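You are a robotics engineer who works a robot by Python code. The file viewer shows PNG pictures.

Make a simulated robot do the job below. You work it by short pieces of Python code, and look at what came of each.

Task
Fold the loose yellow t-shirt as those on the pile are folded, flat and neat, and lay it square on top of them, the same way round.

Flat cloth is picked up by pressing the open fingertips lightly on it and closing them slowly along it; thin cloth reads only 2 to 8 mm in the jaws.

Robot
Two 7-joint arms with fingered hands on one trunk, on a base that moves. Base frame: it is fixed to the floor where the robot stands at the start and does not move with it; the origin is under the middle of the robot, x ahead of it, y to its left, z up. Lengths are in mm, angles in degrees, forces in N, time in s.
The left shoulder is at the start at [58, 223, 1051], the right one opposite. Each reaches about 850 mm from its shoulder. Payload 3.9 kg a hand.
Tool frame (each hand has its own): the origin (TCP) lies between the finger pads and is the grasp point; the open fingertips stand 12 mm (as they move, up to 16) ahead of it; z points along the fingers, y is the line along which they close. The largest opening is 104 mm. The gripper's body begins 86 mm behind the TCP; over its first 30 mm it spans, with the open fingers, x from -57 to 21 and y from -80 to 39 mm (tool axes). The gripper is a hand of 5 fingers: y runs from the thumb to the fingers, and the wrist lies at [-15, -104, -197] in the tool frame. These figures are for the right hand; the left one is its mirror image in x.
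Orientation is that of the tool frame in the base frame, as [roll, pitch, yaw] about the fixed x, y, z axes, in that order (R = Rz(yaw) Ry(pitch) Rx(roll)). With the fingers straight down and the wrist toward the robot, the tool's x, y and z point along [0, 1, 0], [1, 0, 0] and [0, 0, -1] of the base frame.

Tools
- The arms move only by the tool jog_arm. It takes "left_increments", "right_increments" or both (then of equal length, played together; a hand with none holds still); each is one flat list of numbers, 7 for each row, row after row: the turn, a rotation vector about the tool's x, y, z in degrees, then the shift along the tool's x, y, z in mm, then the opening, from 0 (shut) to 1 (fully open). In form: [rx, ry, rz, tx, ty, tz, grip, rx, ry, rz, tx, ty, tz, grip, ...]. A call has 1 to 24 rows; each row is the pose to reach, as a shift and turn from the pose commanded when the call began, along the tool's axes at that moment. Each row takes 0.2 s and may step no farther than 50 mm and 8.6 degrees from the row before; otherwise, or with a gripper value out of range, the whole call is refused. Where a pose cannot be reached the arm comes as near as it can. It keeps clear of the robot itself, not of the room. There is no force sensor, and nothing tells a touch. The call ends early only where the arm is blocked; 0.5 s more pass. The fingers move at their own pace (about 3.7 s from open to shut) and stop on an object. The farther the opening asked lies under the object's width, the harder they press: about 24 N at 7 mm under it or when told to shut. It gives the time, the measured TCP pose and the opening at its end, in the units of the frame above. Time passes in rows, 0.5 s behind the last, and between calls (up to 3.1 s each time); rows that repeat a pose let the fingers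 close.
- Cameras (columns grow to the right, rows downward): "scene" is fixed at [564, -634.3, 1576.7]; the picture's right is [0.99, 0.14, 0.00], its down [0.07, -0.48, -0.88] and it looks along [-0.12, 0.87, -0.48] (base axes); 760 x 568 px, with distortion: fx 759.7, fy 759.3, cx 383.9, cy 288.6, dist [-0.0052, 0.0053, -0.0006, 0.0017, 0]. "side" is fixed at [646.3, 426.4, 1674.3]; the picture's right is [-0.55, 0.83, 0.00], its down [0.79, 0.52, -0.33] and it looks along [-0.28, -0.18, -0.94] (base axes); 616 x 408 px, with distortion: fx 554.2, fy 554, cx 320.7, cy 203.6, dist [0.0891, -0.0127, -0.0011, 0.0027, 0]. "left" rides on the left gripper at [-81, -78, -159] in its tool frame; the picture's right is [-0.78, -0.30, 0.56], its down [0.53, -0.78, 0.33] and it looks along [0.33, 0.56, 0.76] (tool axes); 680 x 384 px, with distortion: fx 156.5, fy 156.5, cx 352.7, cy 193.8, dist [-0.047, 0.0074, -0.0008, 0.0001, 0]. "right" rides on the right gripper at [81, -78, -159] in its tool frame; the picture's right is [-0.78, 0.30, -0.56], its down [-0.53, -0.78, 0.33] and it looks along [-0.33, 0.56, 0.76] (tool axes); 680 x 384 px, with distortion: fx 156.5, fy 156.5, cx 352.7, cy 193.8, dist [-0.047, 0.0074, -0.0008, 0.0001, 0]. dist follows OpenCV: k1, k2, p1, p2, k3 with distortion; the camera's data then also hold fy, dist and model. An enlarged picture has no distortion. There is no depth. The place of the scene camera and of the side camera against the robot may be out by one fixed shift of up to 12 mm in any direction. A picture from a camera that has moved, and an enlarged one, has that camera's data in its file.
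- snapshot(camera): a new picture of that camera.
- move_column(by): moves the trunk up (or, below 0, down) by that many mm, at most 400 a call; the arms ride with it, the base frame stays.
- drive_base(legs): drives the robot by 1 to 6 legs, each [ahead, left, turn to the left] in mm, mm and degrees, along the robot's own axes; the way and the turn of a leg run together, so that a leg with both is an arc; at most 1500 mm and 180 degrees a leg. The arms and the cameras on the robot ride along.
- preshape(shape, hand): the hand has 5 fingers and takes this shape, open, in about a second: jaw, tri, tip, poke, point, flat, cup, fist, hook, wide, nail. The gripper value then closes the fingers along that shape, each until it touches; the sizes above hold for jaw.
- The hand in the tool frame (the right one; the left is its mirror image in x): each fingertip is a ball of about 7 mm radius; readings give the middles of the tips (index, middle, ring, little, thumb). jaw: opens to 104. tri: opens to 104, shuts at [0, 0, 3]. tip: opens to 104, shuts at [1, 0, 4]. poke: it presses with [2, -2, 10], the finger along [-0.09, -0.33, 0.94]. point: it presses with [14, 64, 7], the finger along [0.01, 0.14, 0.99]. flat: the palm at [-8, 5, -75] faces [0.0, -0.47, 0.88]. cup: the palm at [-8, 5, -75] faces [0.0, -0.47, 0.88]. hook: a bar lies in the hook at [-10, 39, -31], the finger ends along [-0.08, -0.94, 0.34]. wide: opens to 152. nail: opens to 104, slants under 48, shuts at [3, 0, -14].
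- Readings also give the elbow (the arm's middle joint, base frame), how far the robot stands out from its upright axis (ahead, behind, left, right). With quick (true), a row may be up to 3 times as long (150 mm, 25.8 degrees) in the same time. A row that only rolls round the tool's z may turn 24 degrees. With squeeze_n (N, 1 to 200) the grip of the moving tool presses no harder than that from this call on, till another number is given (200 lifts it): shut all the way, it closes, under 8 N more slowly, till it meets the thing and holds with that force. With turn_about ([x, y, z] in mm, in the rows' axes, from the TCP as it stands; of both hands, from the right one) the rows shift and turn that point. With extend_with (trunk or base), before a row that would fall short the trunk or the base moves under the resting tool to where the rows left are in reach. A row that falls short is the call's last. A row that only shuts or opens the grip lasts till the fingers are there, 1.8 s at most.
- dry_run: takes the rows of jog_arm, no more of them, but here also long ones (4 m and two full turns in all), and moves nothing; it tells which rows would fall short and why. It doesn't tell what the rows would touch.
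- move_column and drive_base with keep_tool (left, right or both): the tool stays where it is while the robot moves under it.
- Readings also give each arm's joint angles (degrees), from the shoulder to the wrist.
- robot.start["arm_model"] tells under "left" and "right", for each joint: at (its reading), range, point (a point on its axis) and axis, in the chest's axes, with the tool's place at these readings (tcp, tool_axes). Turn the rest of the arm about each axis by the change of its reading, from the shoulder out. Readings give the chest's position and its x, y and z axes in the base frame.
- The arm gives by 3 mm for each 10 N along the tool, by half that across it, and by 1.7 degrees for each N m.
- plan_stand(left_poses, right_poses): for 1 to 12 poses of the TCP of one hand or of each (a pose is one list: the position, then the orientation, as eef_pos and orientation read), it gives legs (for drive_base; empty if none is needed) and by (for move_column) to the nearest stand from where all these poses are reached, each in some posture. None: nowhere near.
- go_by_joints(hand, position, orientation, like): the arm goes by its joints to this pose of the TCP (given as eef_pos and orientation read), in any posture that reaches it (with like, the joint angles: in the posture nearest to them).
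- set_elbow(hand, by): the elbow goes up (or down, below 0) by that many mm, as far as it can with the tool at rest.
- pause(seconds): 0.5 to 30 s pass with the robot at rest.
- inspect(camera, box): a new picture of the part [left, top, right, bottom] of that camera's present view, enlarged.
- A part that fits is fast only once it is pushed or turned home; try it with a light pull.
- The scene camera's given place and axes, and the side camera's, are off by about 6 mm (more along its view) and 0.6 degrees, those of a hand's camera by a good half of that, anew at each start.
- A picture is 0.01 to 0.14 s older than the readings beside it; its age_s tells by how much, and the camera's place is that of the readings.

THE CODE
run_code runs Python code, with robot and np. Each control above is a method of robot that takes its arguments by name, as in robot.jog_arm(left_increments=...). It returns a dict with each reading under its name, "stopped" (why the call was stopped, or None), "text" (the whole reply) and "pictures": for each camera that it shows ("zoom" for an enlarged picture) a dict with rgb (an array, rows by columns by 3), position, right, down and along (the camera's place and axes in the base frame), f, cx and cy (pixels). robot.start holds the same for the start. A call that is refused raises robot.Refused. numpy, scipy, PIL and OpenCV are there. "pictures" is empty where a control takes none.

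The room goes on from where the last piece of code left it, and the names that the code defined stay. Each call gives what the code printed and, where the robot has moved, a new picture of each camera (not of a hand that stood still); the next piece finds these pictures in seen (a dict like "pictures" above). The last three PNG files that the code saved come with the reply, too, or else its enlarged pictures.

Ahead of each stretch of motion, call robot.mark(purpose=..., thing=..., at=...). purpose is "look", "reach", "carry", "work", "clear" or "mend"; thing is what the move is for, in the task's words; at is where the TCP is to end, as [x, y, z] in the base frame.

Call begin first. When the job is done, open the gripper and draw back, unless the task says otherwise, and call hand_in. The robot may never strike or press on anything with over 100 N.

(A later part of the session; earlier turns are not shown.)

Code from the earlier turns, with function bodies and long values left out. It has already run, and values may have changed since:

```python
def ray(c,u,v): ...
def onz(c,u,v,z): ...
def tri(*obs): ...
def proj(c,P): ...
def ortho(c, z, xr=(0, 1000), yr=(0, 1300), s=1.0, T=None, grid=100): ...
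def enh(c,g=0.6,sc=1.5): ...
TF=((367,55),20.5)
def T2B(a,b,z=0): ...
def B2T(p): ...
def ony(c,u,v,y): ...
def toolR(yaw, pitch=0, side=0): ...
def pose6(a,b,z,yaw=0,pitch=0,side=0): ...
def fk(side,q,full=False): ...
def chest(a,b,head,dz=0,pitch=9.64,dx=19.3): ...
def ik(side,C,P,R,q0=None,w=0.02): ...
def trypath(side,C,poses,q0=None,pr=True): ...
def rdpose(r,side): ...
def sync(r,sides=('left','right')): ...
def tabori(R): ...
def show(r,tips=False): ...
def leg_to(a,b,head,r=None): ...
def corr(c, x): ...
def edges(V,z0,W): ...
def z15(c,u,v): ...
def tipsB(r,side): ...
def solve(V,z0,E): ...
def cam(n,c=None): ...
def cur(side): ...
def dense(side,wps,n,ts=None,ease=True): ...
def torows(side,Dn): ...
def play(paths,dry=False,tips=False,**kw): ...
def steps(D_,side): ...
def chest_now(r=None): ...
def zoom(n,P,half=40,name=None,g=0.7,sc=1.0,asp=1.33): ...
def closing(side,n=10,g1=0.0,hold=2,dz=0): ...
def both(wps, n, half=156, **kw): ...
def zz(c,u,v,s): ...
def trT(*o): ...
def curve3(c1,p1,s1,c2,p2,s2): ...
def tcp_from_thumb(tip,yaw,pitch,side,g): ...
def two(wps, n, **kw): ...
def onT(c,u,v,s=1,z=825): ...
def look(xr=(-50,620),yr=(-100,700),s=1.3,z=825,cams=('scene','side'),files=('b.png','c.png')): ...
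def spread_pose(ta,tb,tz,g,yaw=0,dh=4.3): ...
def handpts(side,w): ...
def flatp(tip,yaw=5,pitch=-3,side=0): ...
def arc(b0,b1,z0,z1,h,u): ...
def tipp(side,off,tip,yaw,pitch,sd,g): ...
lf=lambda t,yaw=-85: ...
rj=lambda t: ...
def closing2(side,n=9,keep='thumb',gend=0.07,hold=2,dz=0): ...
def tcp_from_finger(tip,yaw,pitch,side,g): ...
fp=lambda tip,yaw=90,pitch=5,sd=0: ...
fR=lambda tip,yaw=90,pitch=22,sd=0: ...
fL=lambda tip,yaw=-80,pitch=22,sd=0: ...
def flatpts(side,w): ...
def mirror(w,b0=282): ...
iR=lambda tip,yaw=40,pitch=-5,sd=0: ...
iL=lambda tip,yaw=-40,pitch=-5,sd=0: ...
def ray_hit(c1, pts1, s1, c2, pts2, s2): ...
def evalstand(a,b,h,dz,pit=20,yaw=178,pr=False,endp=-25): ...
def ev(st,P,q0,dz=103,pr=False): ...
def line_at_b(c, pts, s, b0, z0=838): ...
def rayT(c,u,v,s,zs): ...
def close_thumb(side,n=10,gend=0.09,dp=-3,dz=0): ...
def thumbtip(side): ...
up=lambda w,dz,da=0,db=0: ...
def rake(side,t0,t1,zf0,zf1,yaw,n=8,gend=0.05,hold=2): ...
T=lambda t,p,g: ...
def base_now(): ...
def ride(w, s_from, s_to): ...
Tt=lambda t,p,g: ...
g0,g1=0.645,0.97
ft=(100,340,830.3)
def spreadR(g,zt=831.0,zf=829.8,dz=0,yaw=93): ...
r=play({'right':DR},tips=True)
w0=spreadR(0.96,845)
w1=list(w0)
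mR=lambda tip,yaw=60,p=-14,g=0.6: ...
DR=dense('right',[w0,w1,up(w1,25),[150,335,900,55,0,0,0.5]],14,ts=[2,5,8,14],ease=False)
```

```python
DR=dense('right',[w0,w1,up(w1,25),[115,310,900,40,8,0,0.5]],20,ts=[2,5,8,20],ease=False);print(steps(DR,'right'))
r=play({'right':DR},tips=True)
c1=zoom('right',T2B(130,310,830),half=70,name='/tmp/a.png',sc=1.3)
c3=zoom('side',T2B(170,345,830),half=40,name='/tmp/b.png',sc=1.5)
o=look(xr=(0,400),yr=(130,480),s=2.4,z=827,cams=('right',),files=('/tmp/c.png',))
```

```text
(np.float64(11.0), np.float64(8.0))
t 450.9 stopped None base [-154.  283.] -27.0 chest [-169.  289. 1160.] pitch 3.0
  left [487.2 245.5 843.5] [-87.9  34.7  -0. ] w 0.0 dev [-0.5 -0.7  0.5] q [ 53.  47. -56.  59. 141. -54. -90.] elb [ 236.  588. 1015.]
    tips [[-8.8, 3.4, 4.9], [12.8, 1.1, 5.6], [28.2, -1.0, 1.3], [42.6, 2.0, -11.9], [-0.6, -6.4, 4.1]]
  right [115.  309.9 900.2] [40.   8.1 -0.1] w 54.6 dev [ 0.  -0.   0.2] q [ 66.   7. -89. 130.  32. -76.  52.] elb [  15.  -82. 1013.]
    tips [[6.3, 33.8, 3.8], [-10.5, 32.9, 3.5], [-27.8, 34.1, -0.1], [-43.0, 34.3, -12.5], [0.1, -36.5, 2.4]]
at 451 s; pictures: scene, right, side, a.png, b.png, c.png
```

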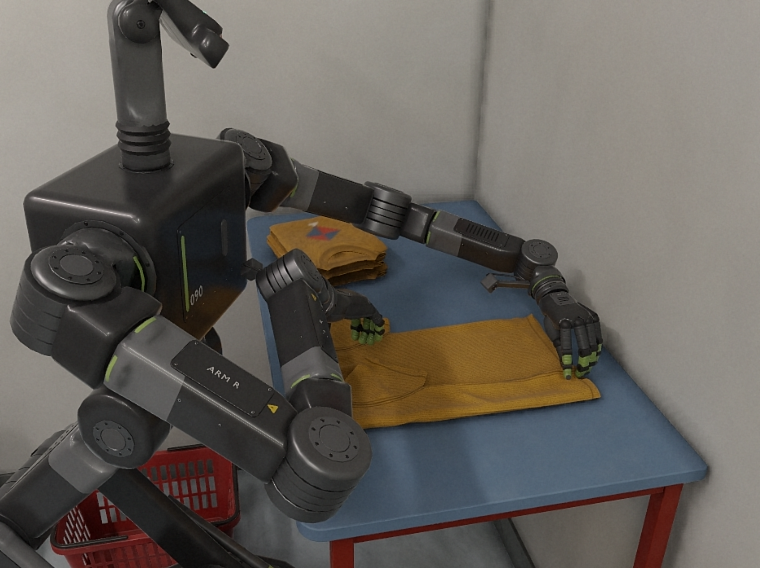

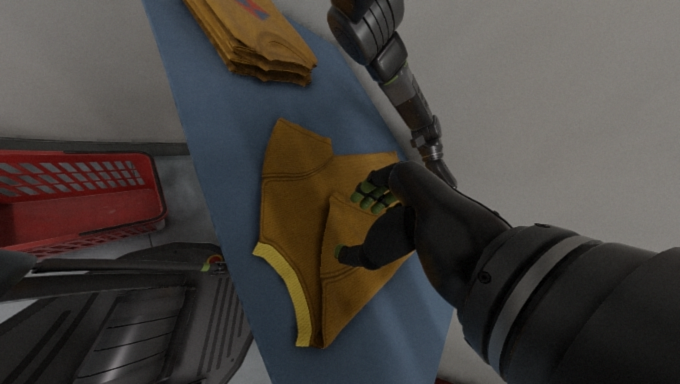

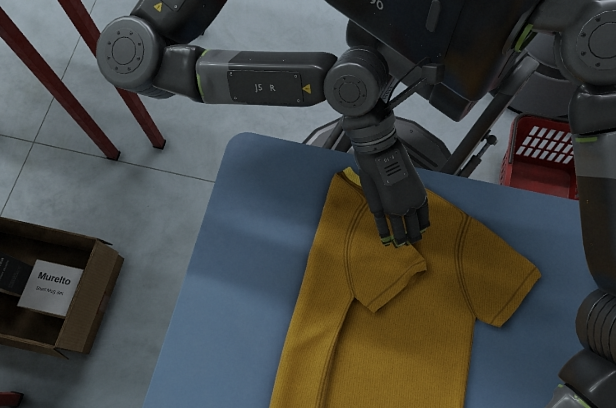

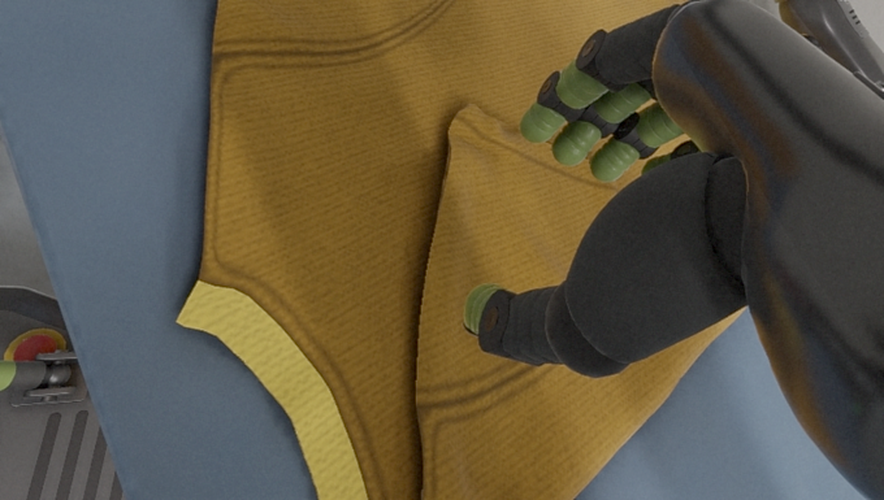

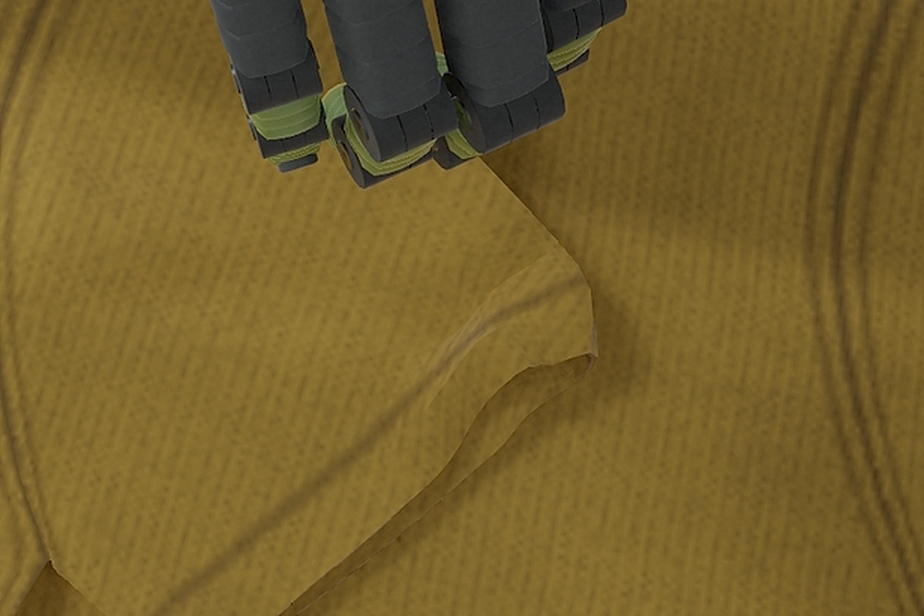

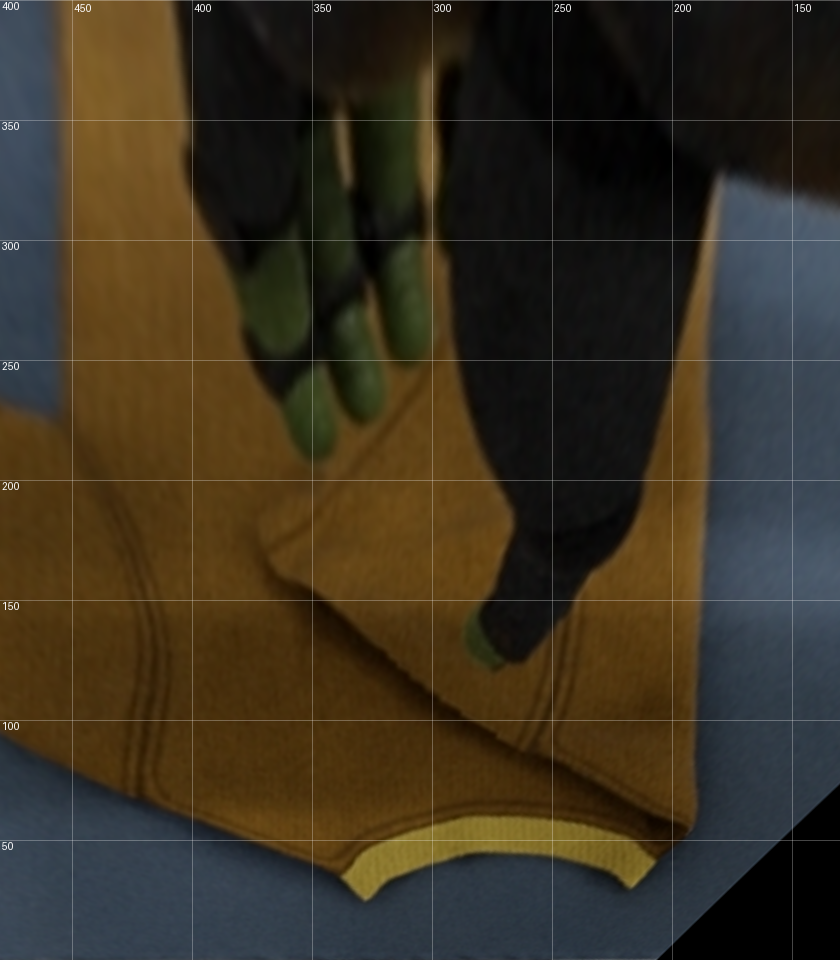

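```python
c1=zoom('scene',T2B(495,450,828),half=30,name='/tmp/a.png',sc=1.3)
c2=zoom('side',T2B(170,490,826),half=50,sc=1.3)
ortho(c2,825,xr=(40,270),yr=(380,580),s=4,T=TF,grid=50).save('/tmp/b.png')
ortho(c1,825,xr=(420,540),yr=(380,500),s=6,T=TF,grid=50).save('/tmp/c.png')
```

```text
at 451 s; pictures: a.png, b.png, c.png
```

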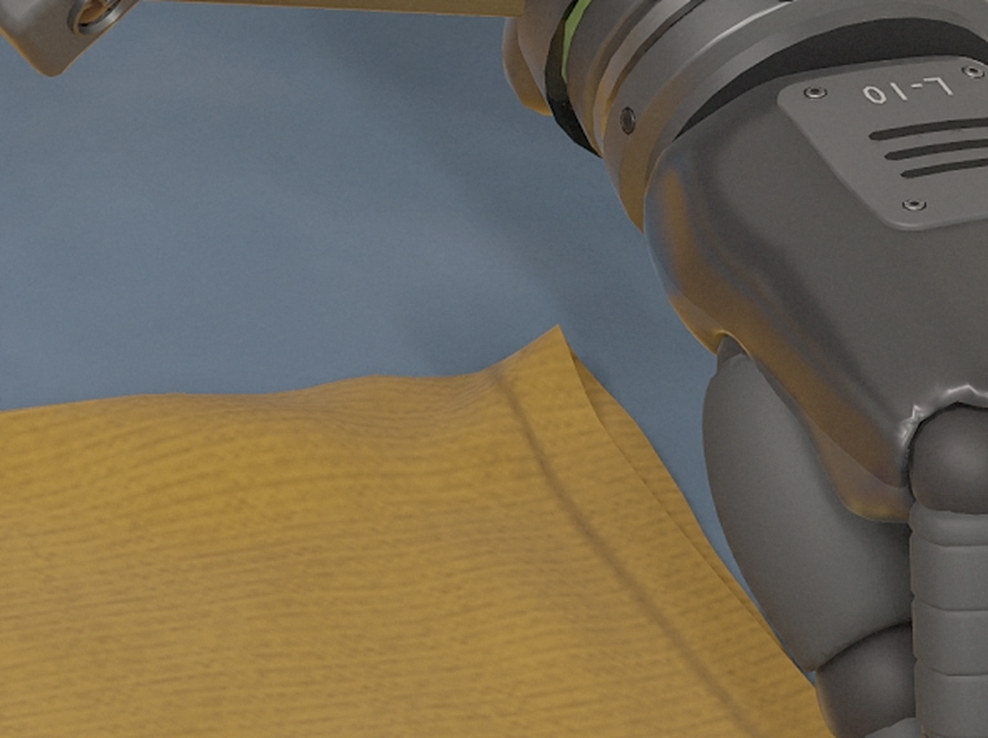

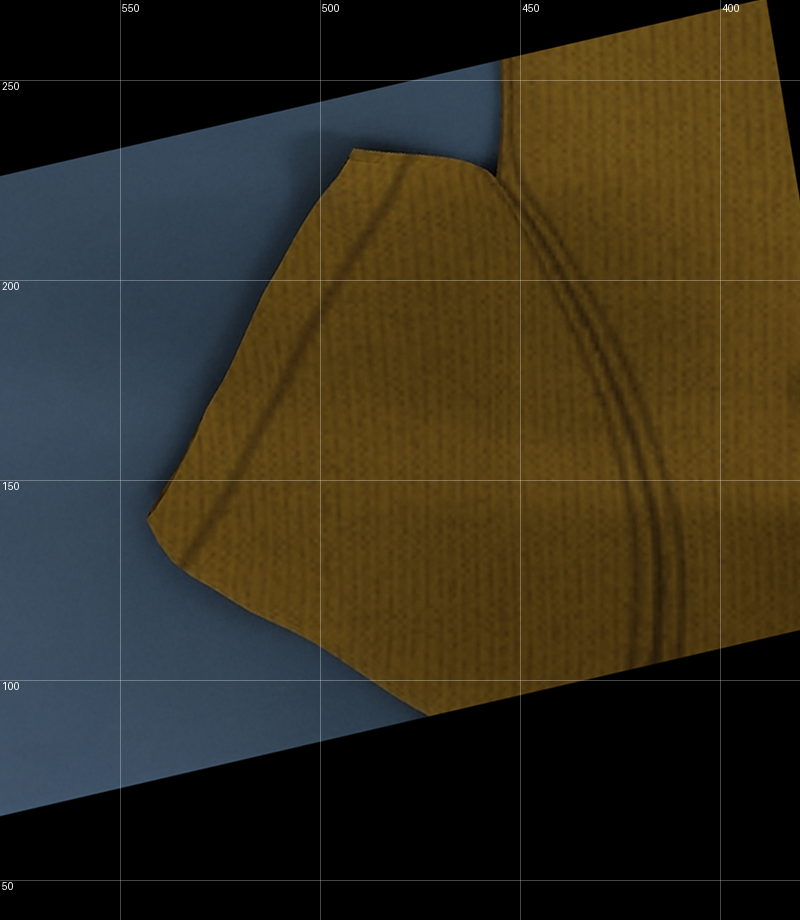

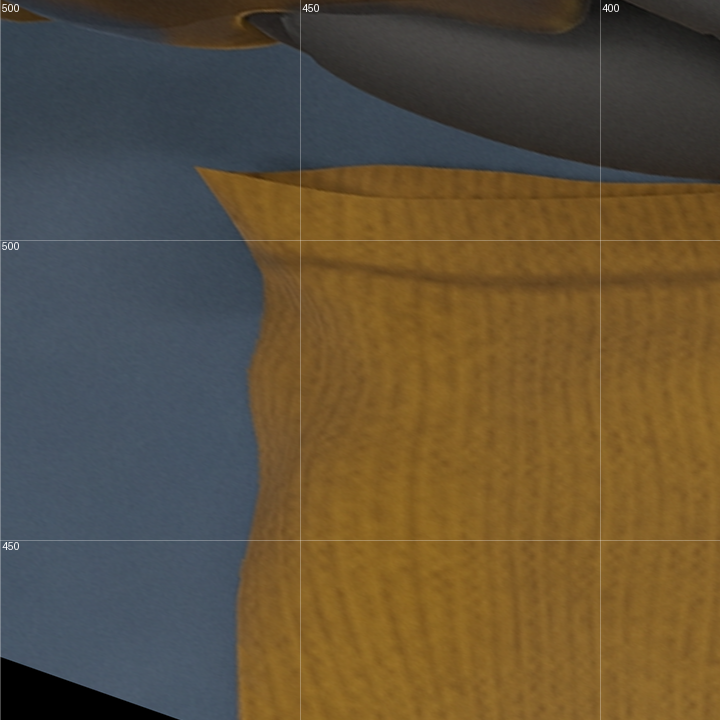

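```python
stL=(-159,286,20)
gRh=tcp_from_thumb((488,424,830.6),85,-2,0,0.29)
gLs=tcp_from_thumb((150,529,830.4),-94,0.5,0,0.23)
print(handpts('right',gRh));print(handpts('left',gLs))
C=chest(*stL,103,3,-12)
qL=[79,38,-88,110,107,-53,-46];qR=[85,32,-88,59,107,-52,-37]
trypath('right',C,[tuple(np.round(gRh[:6])),(489,377,874,86,14,0),(488,315,843,88,35,0)],qR)
trypath('left',C,[tuple(np.round(gLs[:6])),(150,378,935,-88,-6,0),(150,254,848,-80,-15,0)],qL)
b0=np.array(base_now());print(b0)
preR=ride(up(gRh,62),np.array(stL),b0);preL=ride(up(gLs,70),np.array(stL),b0);print(np.round(preL),np.round(preR))
tL=thumbtip('left');print(tL)
wL=[tcp_from_thumb(tL+[0,1,0.5],-88,35,0,0.16),tcp_from_thumb(tL+[0,16,2],-88,35,0,0.30),tcp_from_thumb(tL+[-2,36,10],-88,30,0,0.32),tcp_from_thumb(tL+[-25,45,60],-92,20,0,0.3),preL]
DL=dense('left',wL,24,ts=[3,6,8.5,12,24],ease=False)
DR=dense('right',[preR],24)
print(steps(DL,'left'),steps(DR,'right'),np.linalg.norm(DL[:,:3]-DR[:,:3],axis=1).min())
r=play({'left':DL,'right':DR},dry=True)
```

```text
{'index': array([486., 469., 828.]), 'middle': array([503., 468., 828.]), 'ring': array([520., 467., 832.]), 'little': array([535., 468., 844.]), 'thumb': array([488., 424., 831.]), 'midDIP': array([504., 483., 841.]), 'litPIP': array([541., 478., 867.]), 'midPIP': array([505., 492., 869.]), 'thumbIP': array([487., 414., 851.]), 'thumbMP': array([486., 406., 884.]), 'cam': array([403., 382., 994.]), 'wrist': array([ 496.,  349., 1033.])}
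{'index': array([141., 491., 830.]), 'middle': array([158., 489., 830.]), 'ring': array([175., 488., 834.]), 'little': array([190., 485., 846.]), 'thumb': array([150., 529., 830.]), 'midDIP': array([157., 475., 844.]), 'litPIP': array([194., 475., 869.]), 'midPIP': array([157., 466., 872.]), 'thumbIP': array([151., 541., 850.]), 'thumbMP': array([152., 552., 883.]), 'cam': array([ 73., 594., 992.]), 'wrist': array([ 171.,  614., 1030.])}
right (np.float64(490.0), np.float64(447.0), np.float64(833.0), np.float64(85.0), np.float64(-2.0), np.float64(0.0)) err 0 0 [ 80.   5. -85.  23. 111. -59. -58.] elb [ 248.  183. 1089.] wr [ 496.  348. 1034.]
right (489, 377, 874, 86, 14, 0) err 0 0 [ 75.  30. -76.  53. 118. -52. -61.] elb [ 257.   40. 1072.] wr [ 494.  227. 1040.]
right (488, 315, 843, 88, 35, 0) err 0 0 [ 58.  35. -56.  47. 136. -60. -92.] elb [ 223.    0. 1008.] wr [496. 116. 945.]
left (np.float64(149.0), np.float64(510.0), np.float64(834.0), np.float64(-94.0), np.float64(0.0), np.float64(0.0)) err 0 0 [ 75.  46. -90. 105. 108. -61. -65.] elb [ -69.  790. 1086.] wr [ 171.  613. 1031.]
left (150, 378, 935, -88, -6, 0) err 0 0 [ 90.  28. -90. 115.  99. -61. -24.] elb [  25.  732. 1142.] wr [ 162.  462. 1142.]
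left (150, 254, 848, -80, -15, 0) err 0 0 [ 84.   1. -99. 103.  78. -61.   3.] elb [  99.  601. 1105.] wr [ 156.  306. 1066.]
[-154.40827581  282.88970353  -27.        ]
[ 219.  210.  904. -141.    0.    0.    0.] [406. -82. 895.  38.  -2.   0.   0.]
[487.84564263 250.42021671 836.24072059]
(np.float64(31.6), np.float64(6.2)) (np.float64(25.5), np.float64(0.5)) 248.89594275122568
every row is in reach
left fingertips at the last pose, as now bent (base frame): [[488.0, 330.0, 899.0], [508.0, 321.0, 899.0], [522.0, 315.0, 903.0], [533.0, 306.0, 916.0], [501.0, 334.0, 899.0]]
right fingertips at the last pose, as now bent (base frame): [[788.0, 152.0, 890.0], [802.0, 142.0, 890.0], [816.0, 135.0, 894.0], [831.0, 128.0, 907.0], [757.0, 89.0, 894.0]]
at 451 s; pictures: scene, side
```

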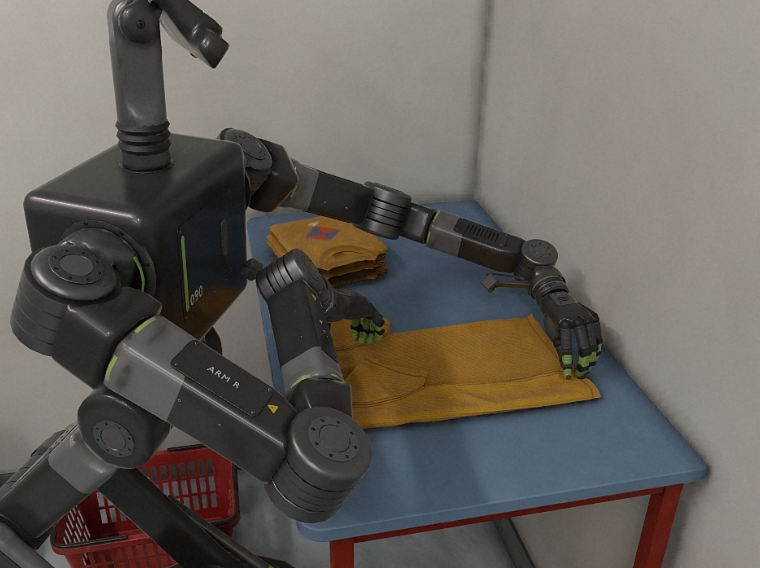

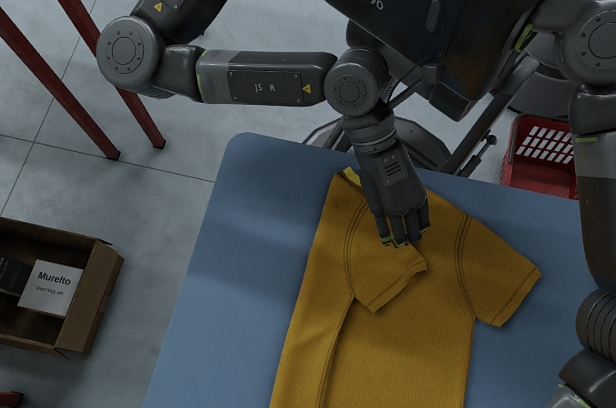

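```python
stL=(-152,300,22)
gRh=tcp_from_thumb((488,424,830.6),85,-1.2,0,0.29)
preR=ride(up(gRh,62),np.array(stL),b0);preL=ride(up(gLs,70),np.array(stL),b0)
wL[-1]=preL
DL=dense('left',wL,24,ts=[3,6,8.5,12,24],ease=False);DR=dense('right',[preR],24)
print(steps(DL,'left'),steps(DR,'right'))
robot.mark(purpose='reach',thing='left side of the yellow t-shirt (hem corner and sleeve)',at=[float(x) for x in T2B(*gLs[:3])])
r=play({'left':DL,'right':DR})
r=robot.drive_base(legs=[leg_to(*stL)]);sync(r);show(r)
DL=dense('left',[up(gLs,22),gLs],9,ts=[4.5,9]);DR=dense('right',[up(gRh,22),gRh],9,ts=[4.5,9])
r=play({'left':DL,'right':DR},tips=True)
for s in ('left','right'): print(s,[B2T(x).round(1) for x in tipsB(r,s)[[4,0,1]]])
c1=zoom('right',T2B(488,447,830),half=36,name='/tmp/a.png',sc=1.3)
c2=zoom('left',T2B(150,510,830),half=45,name='/tmp/b.png',sc=1.3)
o=look(xr=(0,560),yr=(130,580),s=1.8,z=827,cams=('scene',),files=('/tmp/c.png',))
```

```text
(np.float64(34.9), np.float64(6.5)) (np.float64(25.7), np.float64(0.5))
t 456.9 stopped None base [-154.  283.] -27.0 chest [-169.  287. 1160.] pitch 3.0
  left [200.2 193.2 904.1] [-142.9    0.5   -0.2] w 23.0 dev [-0.6 -0.6  0.5] q [ 75.  43. -78. 109. 108. -71. -56.] elb [ 275.  548. 1087.]
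  right [ 377.5 -105.7  895.9] [36.1 -1.3 -0. ] w 30.8 dev [ 0.2 -0.2  0.8] q [ 80.  19. -73.  46.  96. -64. -43.] elb [ 1.000e+00 -1.480e+02  1.097e+03]
t 459.7 stopped None base [-156.  298.] 21.9 chest [-167.  293. 1160.] pitch 3.0
  left [144.9 510.6 904. ] [-93.9   0.5  -0.2] w 23.0 dev [0. 0. 0.] q [ 75.  43. -78. 109. 108. -71. -57.] elb [ -74.  799. 1087.]
  right [486.9 448.1 895.7] [85.1 -1.3 -0. ] w 30.8 dev [0. 0. 0.] q [ 80.  19. -73.  46.  96. -64. -43.] elb [ 272.  136. 1097.]
t 461.9 stopped None base [-156.  298.] 21.9 chest [-168.  293. 1160.] pitch 3.0
  left [148.6 509.5 834.5] [-93.9   0.5  -0.1] w 23.0 dev [ 0.  -0.1  0.9] q [ 68.  42. -81. 104. 103. -67. -62.] elb [ -76.  791. 1053.]
    tips [[-5.1, 19.6, 4.4], [10.9, 19.0, 4.1], [26.7, 17.7, 0.3], [43.5, 22.2, -11.6], [-0.2, -19.6, 2.8]]
  right [489.5 446.  833.4] [85.1 -1.3 -0. ] w 30.8 dev [-0.3 -0.7  0.3] q [ 75.  16. -71.  39.  95. -60. -50.] elb [ 263.  152. 1067.]
    tips [[5.5, 22.1, 4.0], [-11.1, 22.0, 4.4], [-28.0, 21.6, -0.4], [-42.5, 24.9, -11.8], [0.4, -23.2, 2.5]]
left [array([149.8, 529.1, 831.5]), array([142.2, 490.3, 830.3]), array([158.2, 489.8, 830.5])]
right [array([487.1, 422.9, 831.4]), array([485.9, 468.4, 828.9]), array([502.4, 466.9, 828.5])]
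at 462 s; pictures: scene, right, left, side, a.png, b.png, c.png
```

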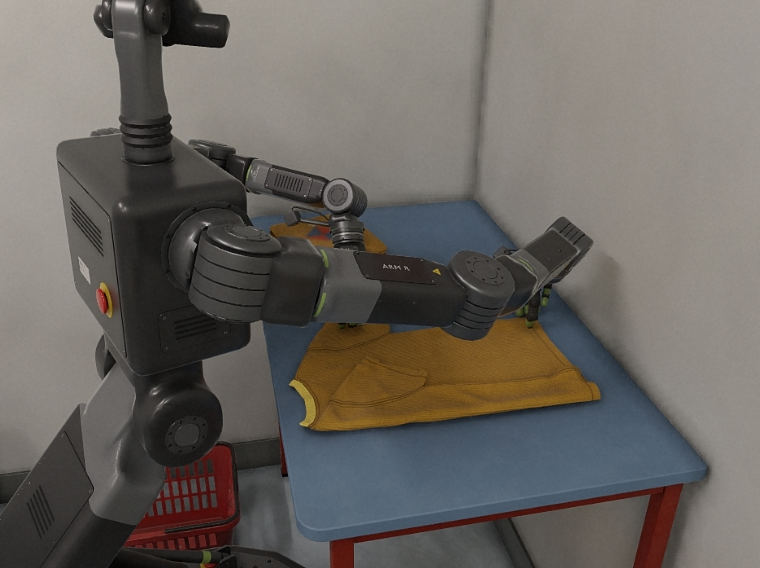

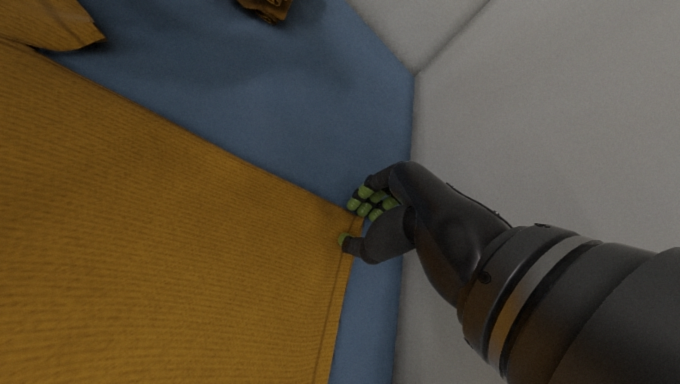

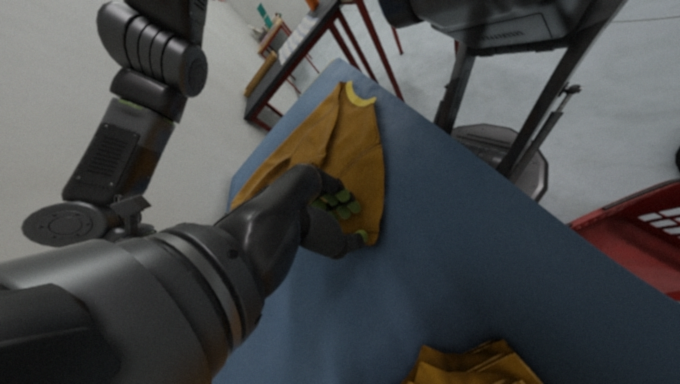

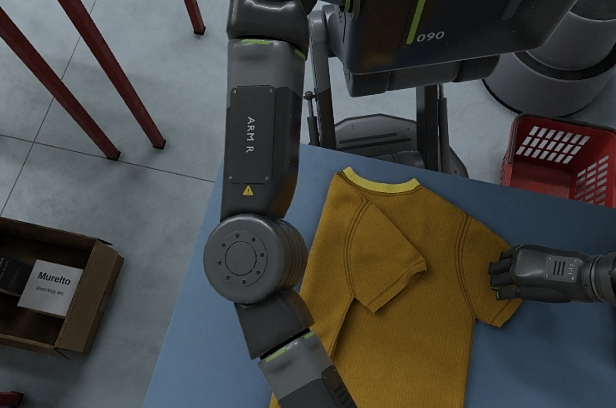

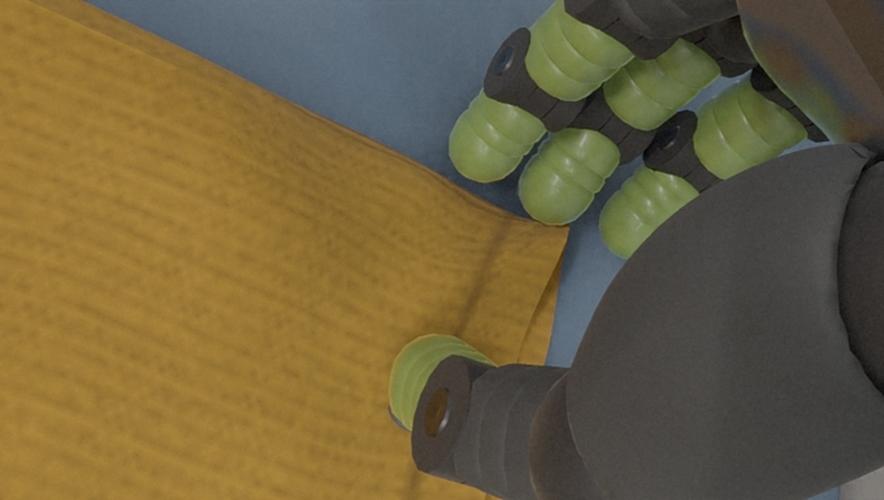

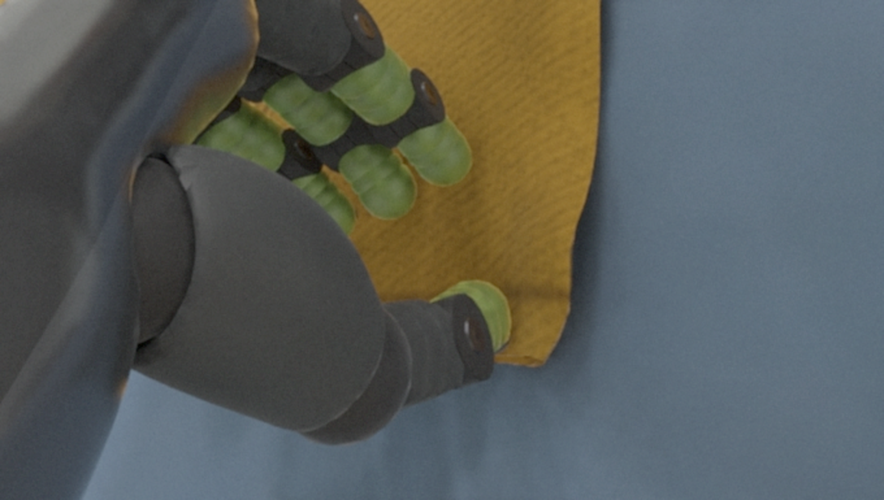

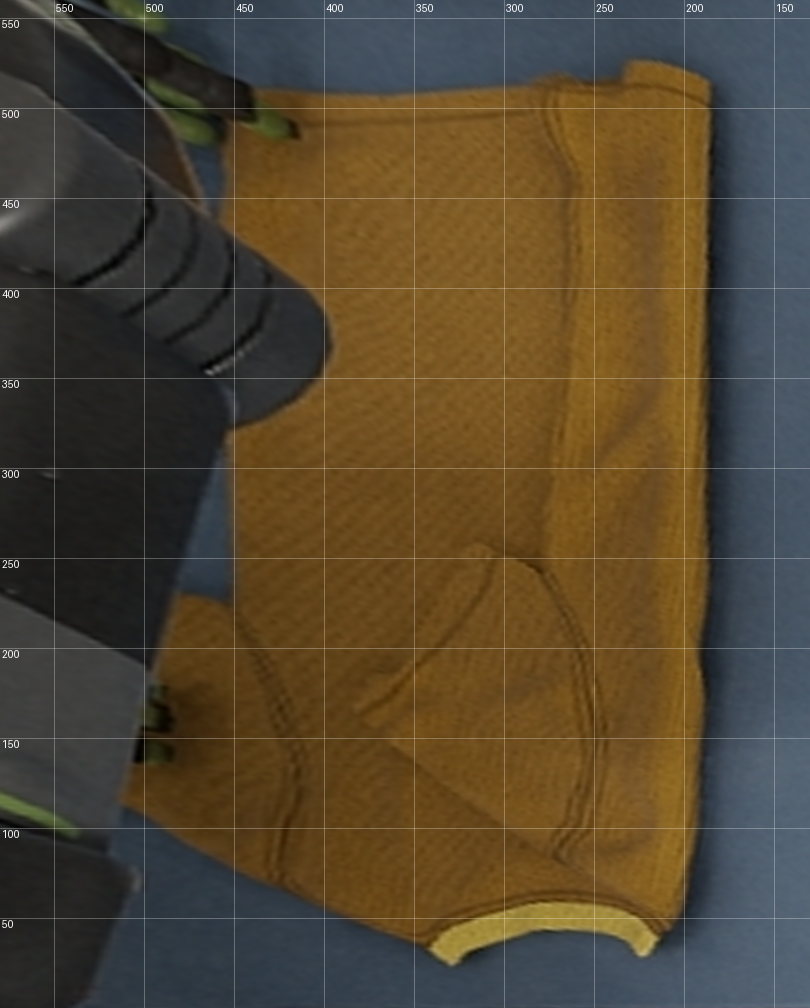

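```python
DR=closing2('right',9,keep='thumb',gend=0.05,dz=0.5);DL=closing2('left',9,keep='mid',gend=0.07)
DL[:,2]-=0.9;DL[:,4]+=0.7
r=play({'left':DL,'right':DR},squeeze_n=14)
robot.mark(purpose='work',thing='left side of the yellow t-shirt (fold it in)',at=[float(x) for x in T2B(150,254,848)])
wR=cur('right');print(wR)
DR=dense('right',[(489,416,856,85,3,0,0)],6);DL=dense('left',[(149,480,880,-93,0,0,0)],6)
r=play({'left':DL,'right':DR},tips=True)
c1=zoom('right',T2B(488,420,850),half=40,name='/tmp/a.png',sc=1.3)
c2=zoom('left',T2B(150,480,865),half=50,name='/tmp/b.png',sc=1.3)
```

```text
t 465.1 stopped None base [-156.  298.] 21.9 chest [-168.  293. 1160.] pitch 3.0
  left [148.9 509.7 833.5] [-93.9   1.3   0. ] w 5.6 dev [0.2 0.2 0.8] q [ 68.  42. -80. 104. 104. -67. -63.] elb [ -77.  790. 1052.]
  right [488.8 434.5 833.6] [85.1 -1.3 -0. ] w 7.0 dev [-0.2  0.4 -0. ] q [ 74.  18. -71.  42.  95. -60. -49.] elb [ 264.  137. 1065.]
[488.88531715 434.11922131 833.62646221  85.          -1.2
   0.           0.        ]
t 467.6 stopped None base [-156.  298.] 21.9 chest [-168.  293. 1160.] pitch 3.0
  left [148.5 480.6 879.8] [-93.3  -0.    0. ] w 0.0 dev [-0.7  0.4 -0.2] q [ 73.  39. -80. 109. 103. -68. -53.] elb [ -57.  787. 1072.]
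    tips [[-5.7, 5.9, 5.7], [10.9, 4.7, 3.8], [26.5, 3.1, -0.5], [42.7, 4.6, -12.0], [1.2, -3.9, 2.5]]
  right [488.5 416.1 856. ] [85.   2.8 -0.2] w 7.0 dev [-0.5 -0.1  0. ] q [ 73.  25. -68.  51.  96. -59. -48.] elb [ 265.   98. 1064.]
    tips [[5.4, 10.6, 4.3], [-10.4, 7.6, 2.0], [-27.9, 5.2, 0.3], [-43.1, 6.7, -11.7], [1.9, -2.9, -0.4]]
at 468 s; pictures: scene, right, left, side, a.png, b.png
```

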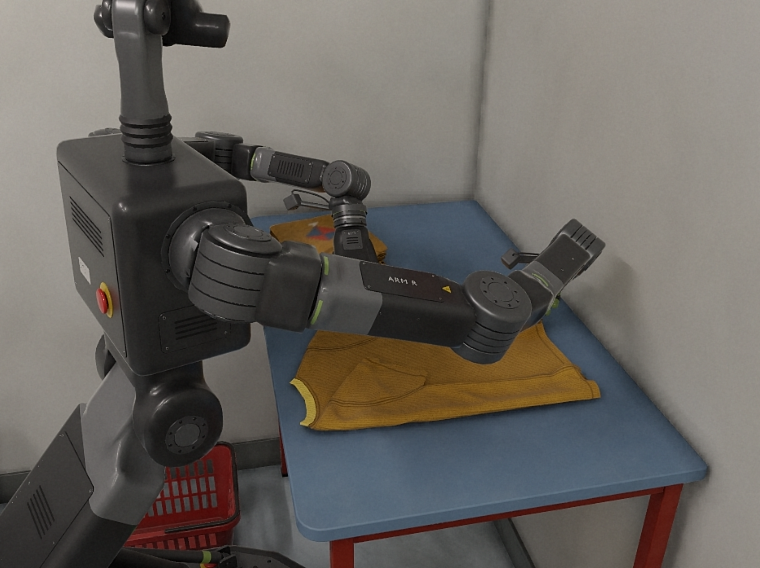

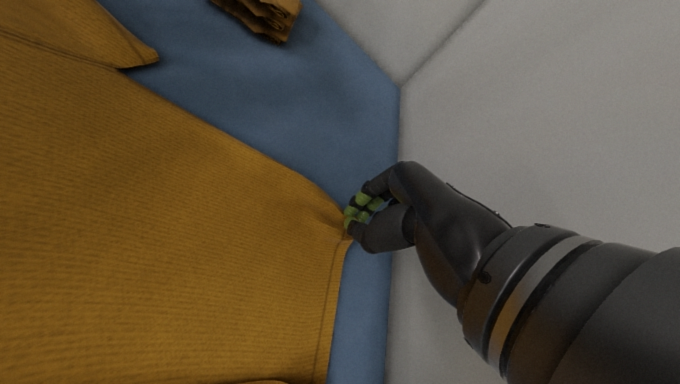

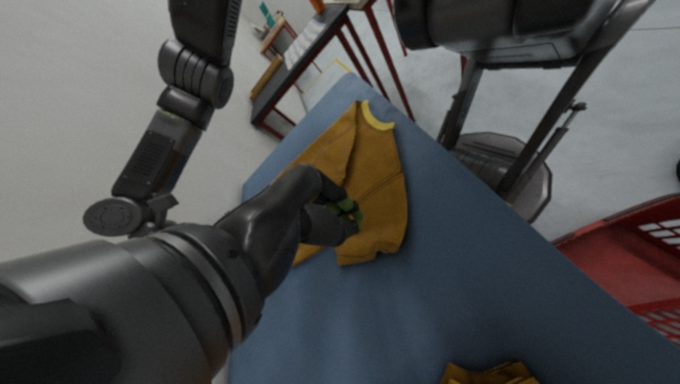

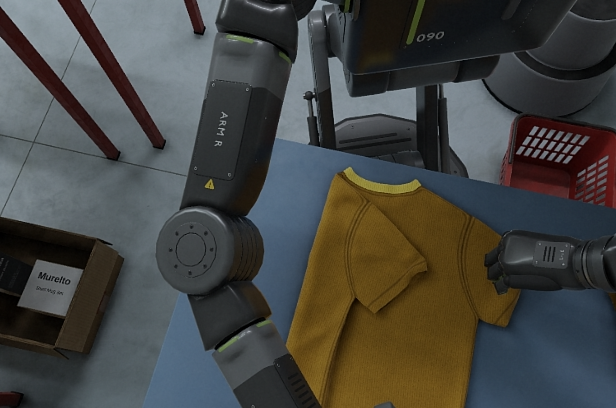

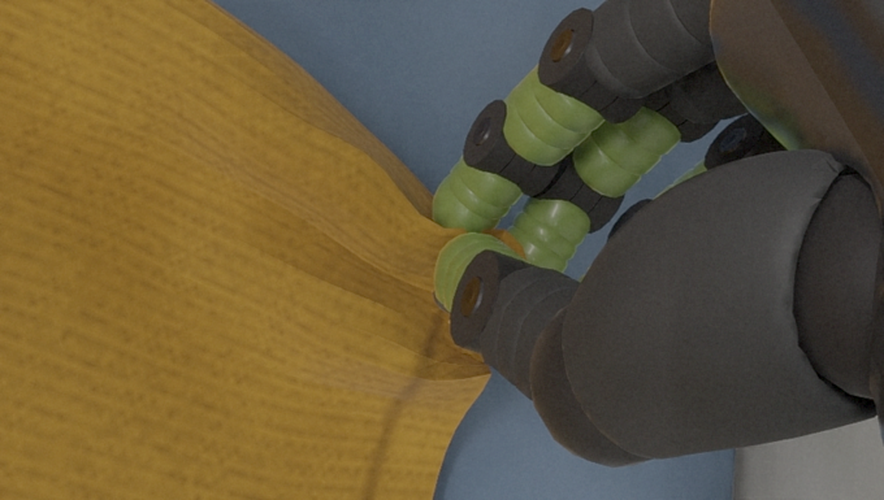

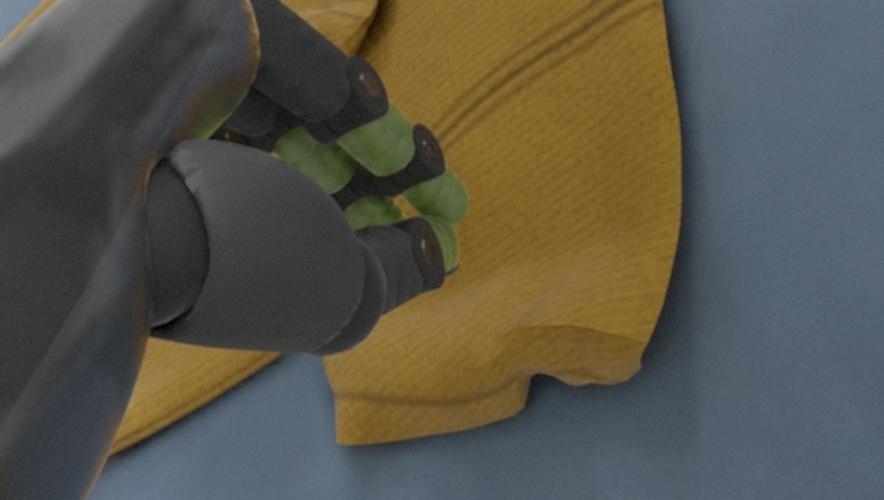

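```python
c2=zoom('left',T2B(150,520,828),half=32,name='/tmp/a.png',sc=1.3)
ortho(c2,825,xr=(80,240),yr=(440,570),s=5,T=TF,grid=50).save('/tmp/b.png')
c3=zoom('right',T2B(200,505,828),half=40,name='/tmp/c.png',sc=1.3)
```

```text
at 468 s; pictures: a.png, b.png, c.png
```

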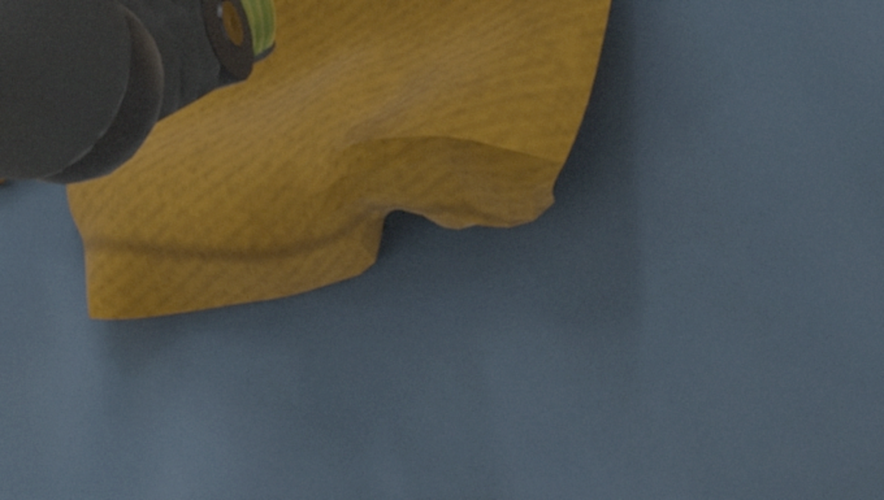

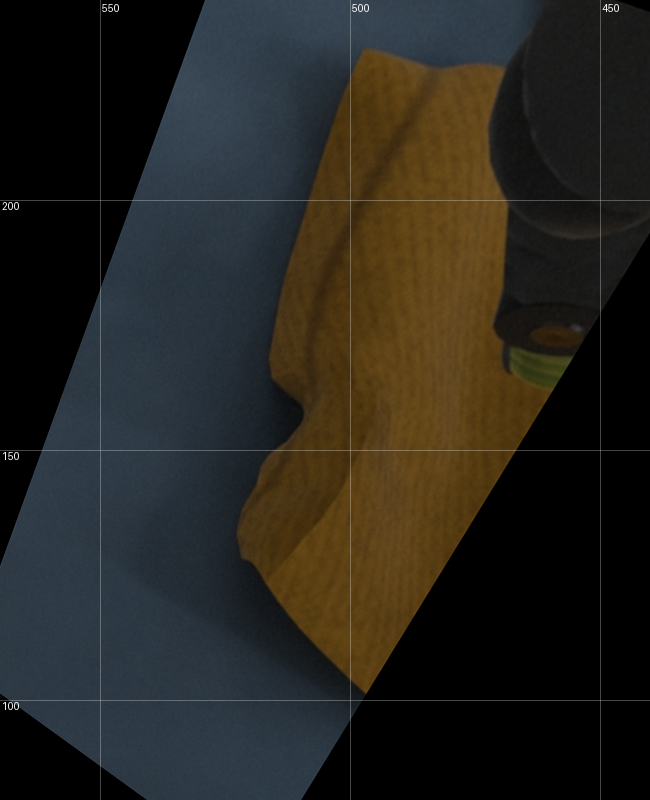

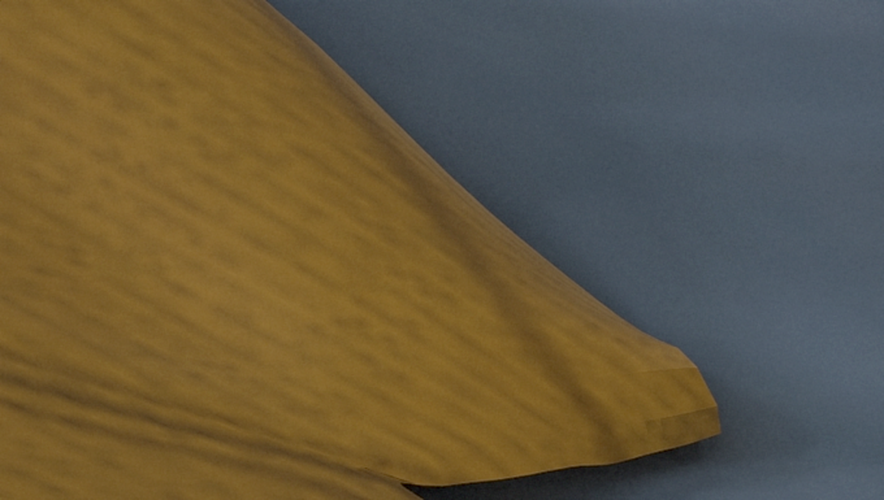

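```python
c4=zoom('side',T2B(195,505,828),half=28,name='/tmp/c.png',sc=1.5)
print(trT(zz(c2,90,318,1.3),zz(c3,720,432,1.3)))
```

```text
(array([231.5, 498.8, 825.1]), [2.0, 2.0])
at 468 s; pictures: c.png
```

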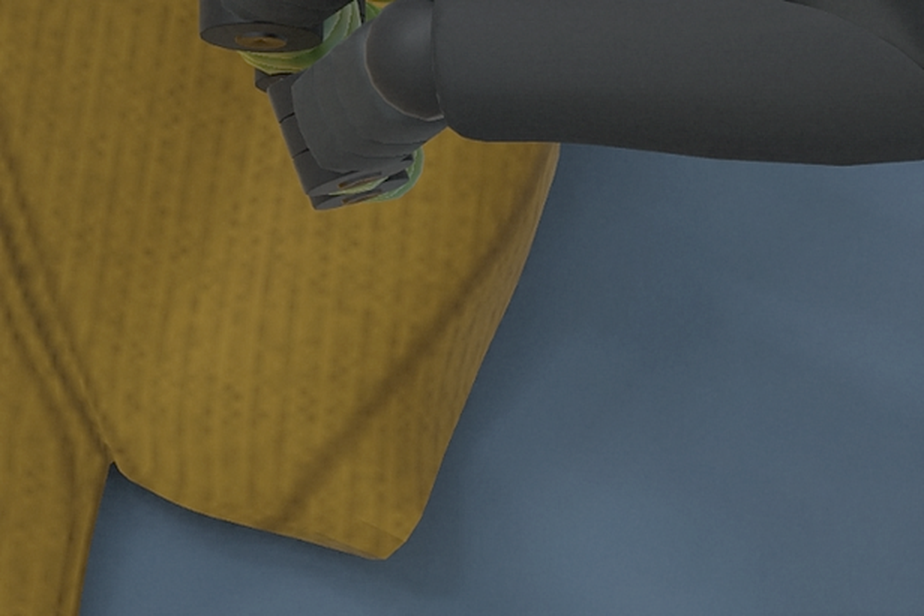

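```python
gLs=tcp_from_thumb((148,534,829),-94,1.8,0,0.40)
DL=dense('left',[up(gLs,28),gLs],9,ts=[5,9])
robot.mark(purpose='mend',thing='left sleeve of the yellow t-shirt (grip it again)',at=[float(x) for x in T2B(*gLs[:3])])
r=play({'left':DL},tips=True)
print([B2T(x).round(1) for x in tipsB(r,'left')[[4,0,1]]])
DL=closing2('left',10,keep='mid',gend=0.07);DL[:,4]-=np.linspace(0,1.0,len(DL))
r=play({'left':DL},squeeze_n=14)
robot.mark(purpose='work',thing='left side of the yellow t-shirt (fold it in)',at=[float(x) for x in T2B(150,264,848)])
DL=dense('left',[(148,474,875,-93,0,0,0)],6)
r=play({'left':DL},tips=True)
c2=zoom('left',T2B(150,480,865),half=50,name='/tmp/b.png',sc=1.3)
```

```text
t 469.8 stopped None base [-156.  298.] 21.9 chest [-168.  293. 1160.] pitch 3.0
  left [145.5 506.2 833.7] [-94.   2.   0.] w 41.2 dev [-0.6  0.1  0.8] q [ 68.  42. -82. 105. 104. -66. -63.] elb [ -78.  793. 1054.]
    tips [[-5.6, 28.1, 3.7], [11.8, 28.2, 3.2], [28.6, 28.1, -0.9], [43.7, 29.4, -12.1], [-0.3, -27.9, 2.7]]
  right [488.5 416.1 856.7] [85.   2.8 -0.2] w 7.0 dev [-0.4 -0.1  0.7] q [ 74.  25. -70.  51.  98. -58. -48.] elb [ 267.   97. 1067.]
    tips [[5.4, 10.6, 4.3], [-10.4, 7.6, 2.0], [-27.9, 5.2, 0.3], [-43.1, 6.7, -11.7], [1.9, -2.9, -0.4]]
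[array([147.1, 533.9, 830. ]), array([137.9, 478.5, 831. ]), array([155.3, 477.2, 831.5])]
t 472.8 stopped None base [-156.  298.] 21.9 chest [-168.  293. 1160.] pitch 3.0
  left [145.9 505.7 833.7] [-94.    1.1   0.1] w 8.7 dev [-0.1 -0.2  0.8] q [ 69.  42. -82. 105. 104. -66. -62.] elb [ -77.  792. 1055.]
  right [488.4 416.1 856. ] [85.   2.8 -0.2] w 7.0 dev [-0.6 -0.1  0. ] q [ 74.  25. -70.  51.  98. -58. -48.] elb [ 267.   98. 1067.]
t 474.5 stopped None base [-156.  298.] 21.9 chest [-167.  293. 1160.] pitch 3.0
  left [147.3 474.2 875.5] [-93.    0.1   0. ] w 5.6 dev [-0.7 -0.   0.5] q [ 73.  39. -81. 109. 102. -67. -52.] elb [ -55.  785. 1069.]
    tips [[-7.5, 11.1, 4.3], [11.4, 9.5, 2.9], [27.7, 5.1, 1.2], [42.3, 6.7, -12.6], [-2.0, -4.3, 1.1]]
  right [488.5 416.1 856. ] [85.   2.8 -0.2] w 7.0 dev [-0.5 -0.1  0. ] q [ 74.  25. -70.  51.  98. -58. -48.] elb [ 267.   97. 1067.]
    tips [[5.4, 10.6, 4.3], [-10.4, 7.6, 2.0], [-27.9, 5.2, 0.3], [-43.1, 6.7, -11.7], [1.9, -2.9, -0.4]]
at 475 s; pictures: scene, left, side, b.png
```

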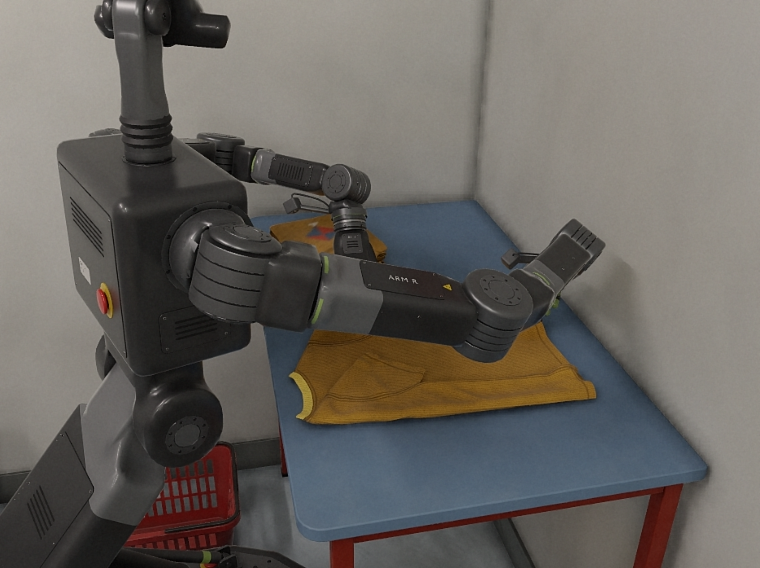

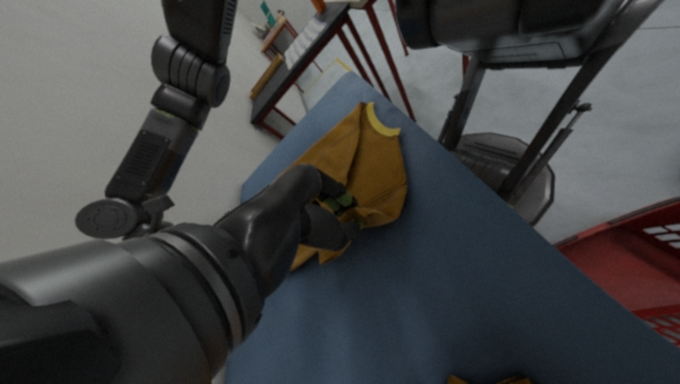

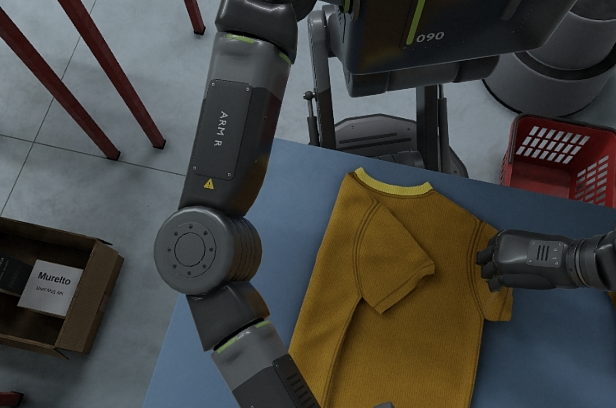

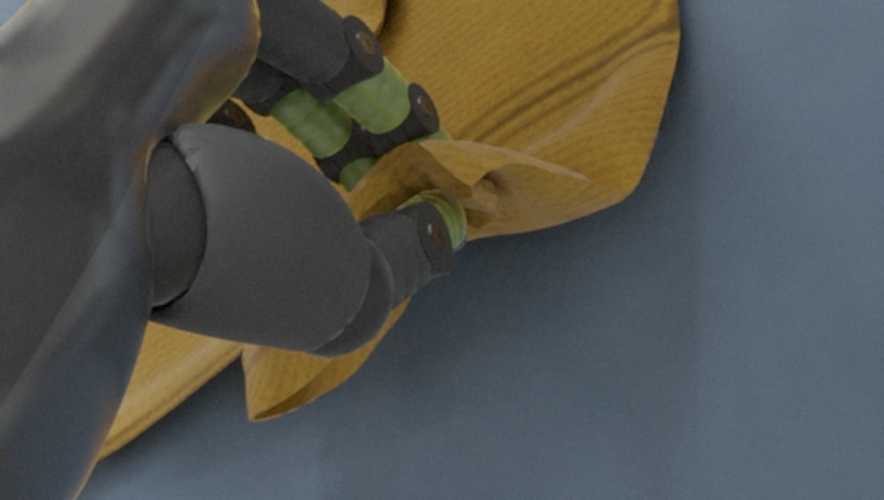

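```python
o=look(xr=(0,560),yr=(130,580),s=1.8,z=827,cams=('scene','side'),files=('/tmp/b.png','/tmp/c.png'))
```

```text
at 475 s; pictures: b.png, c.png
```

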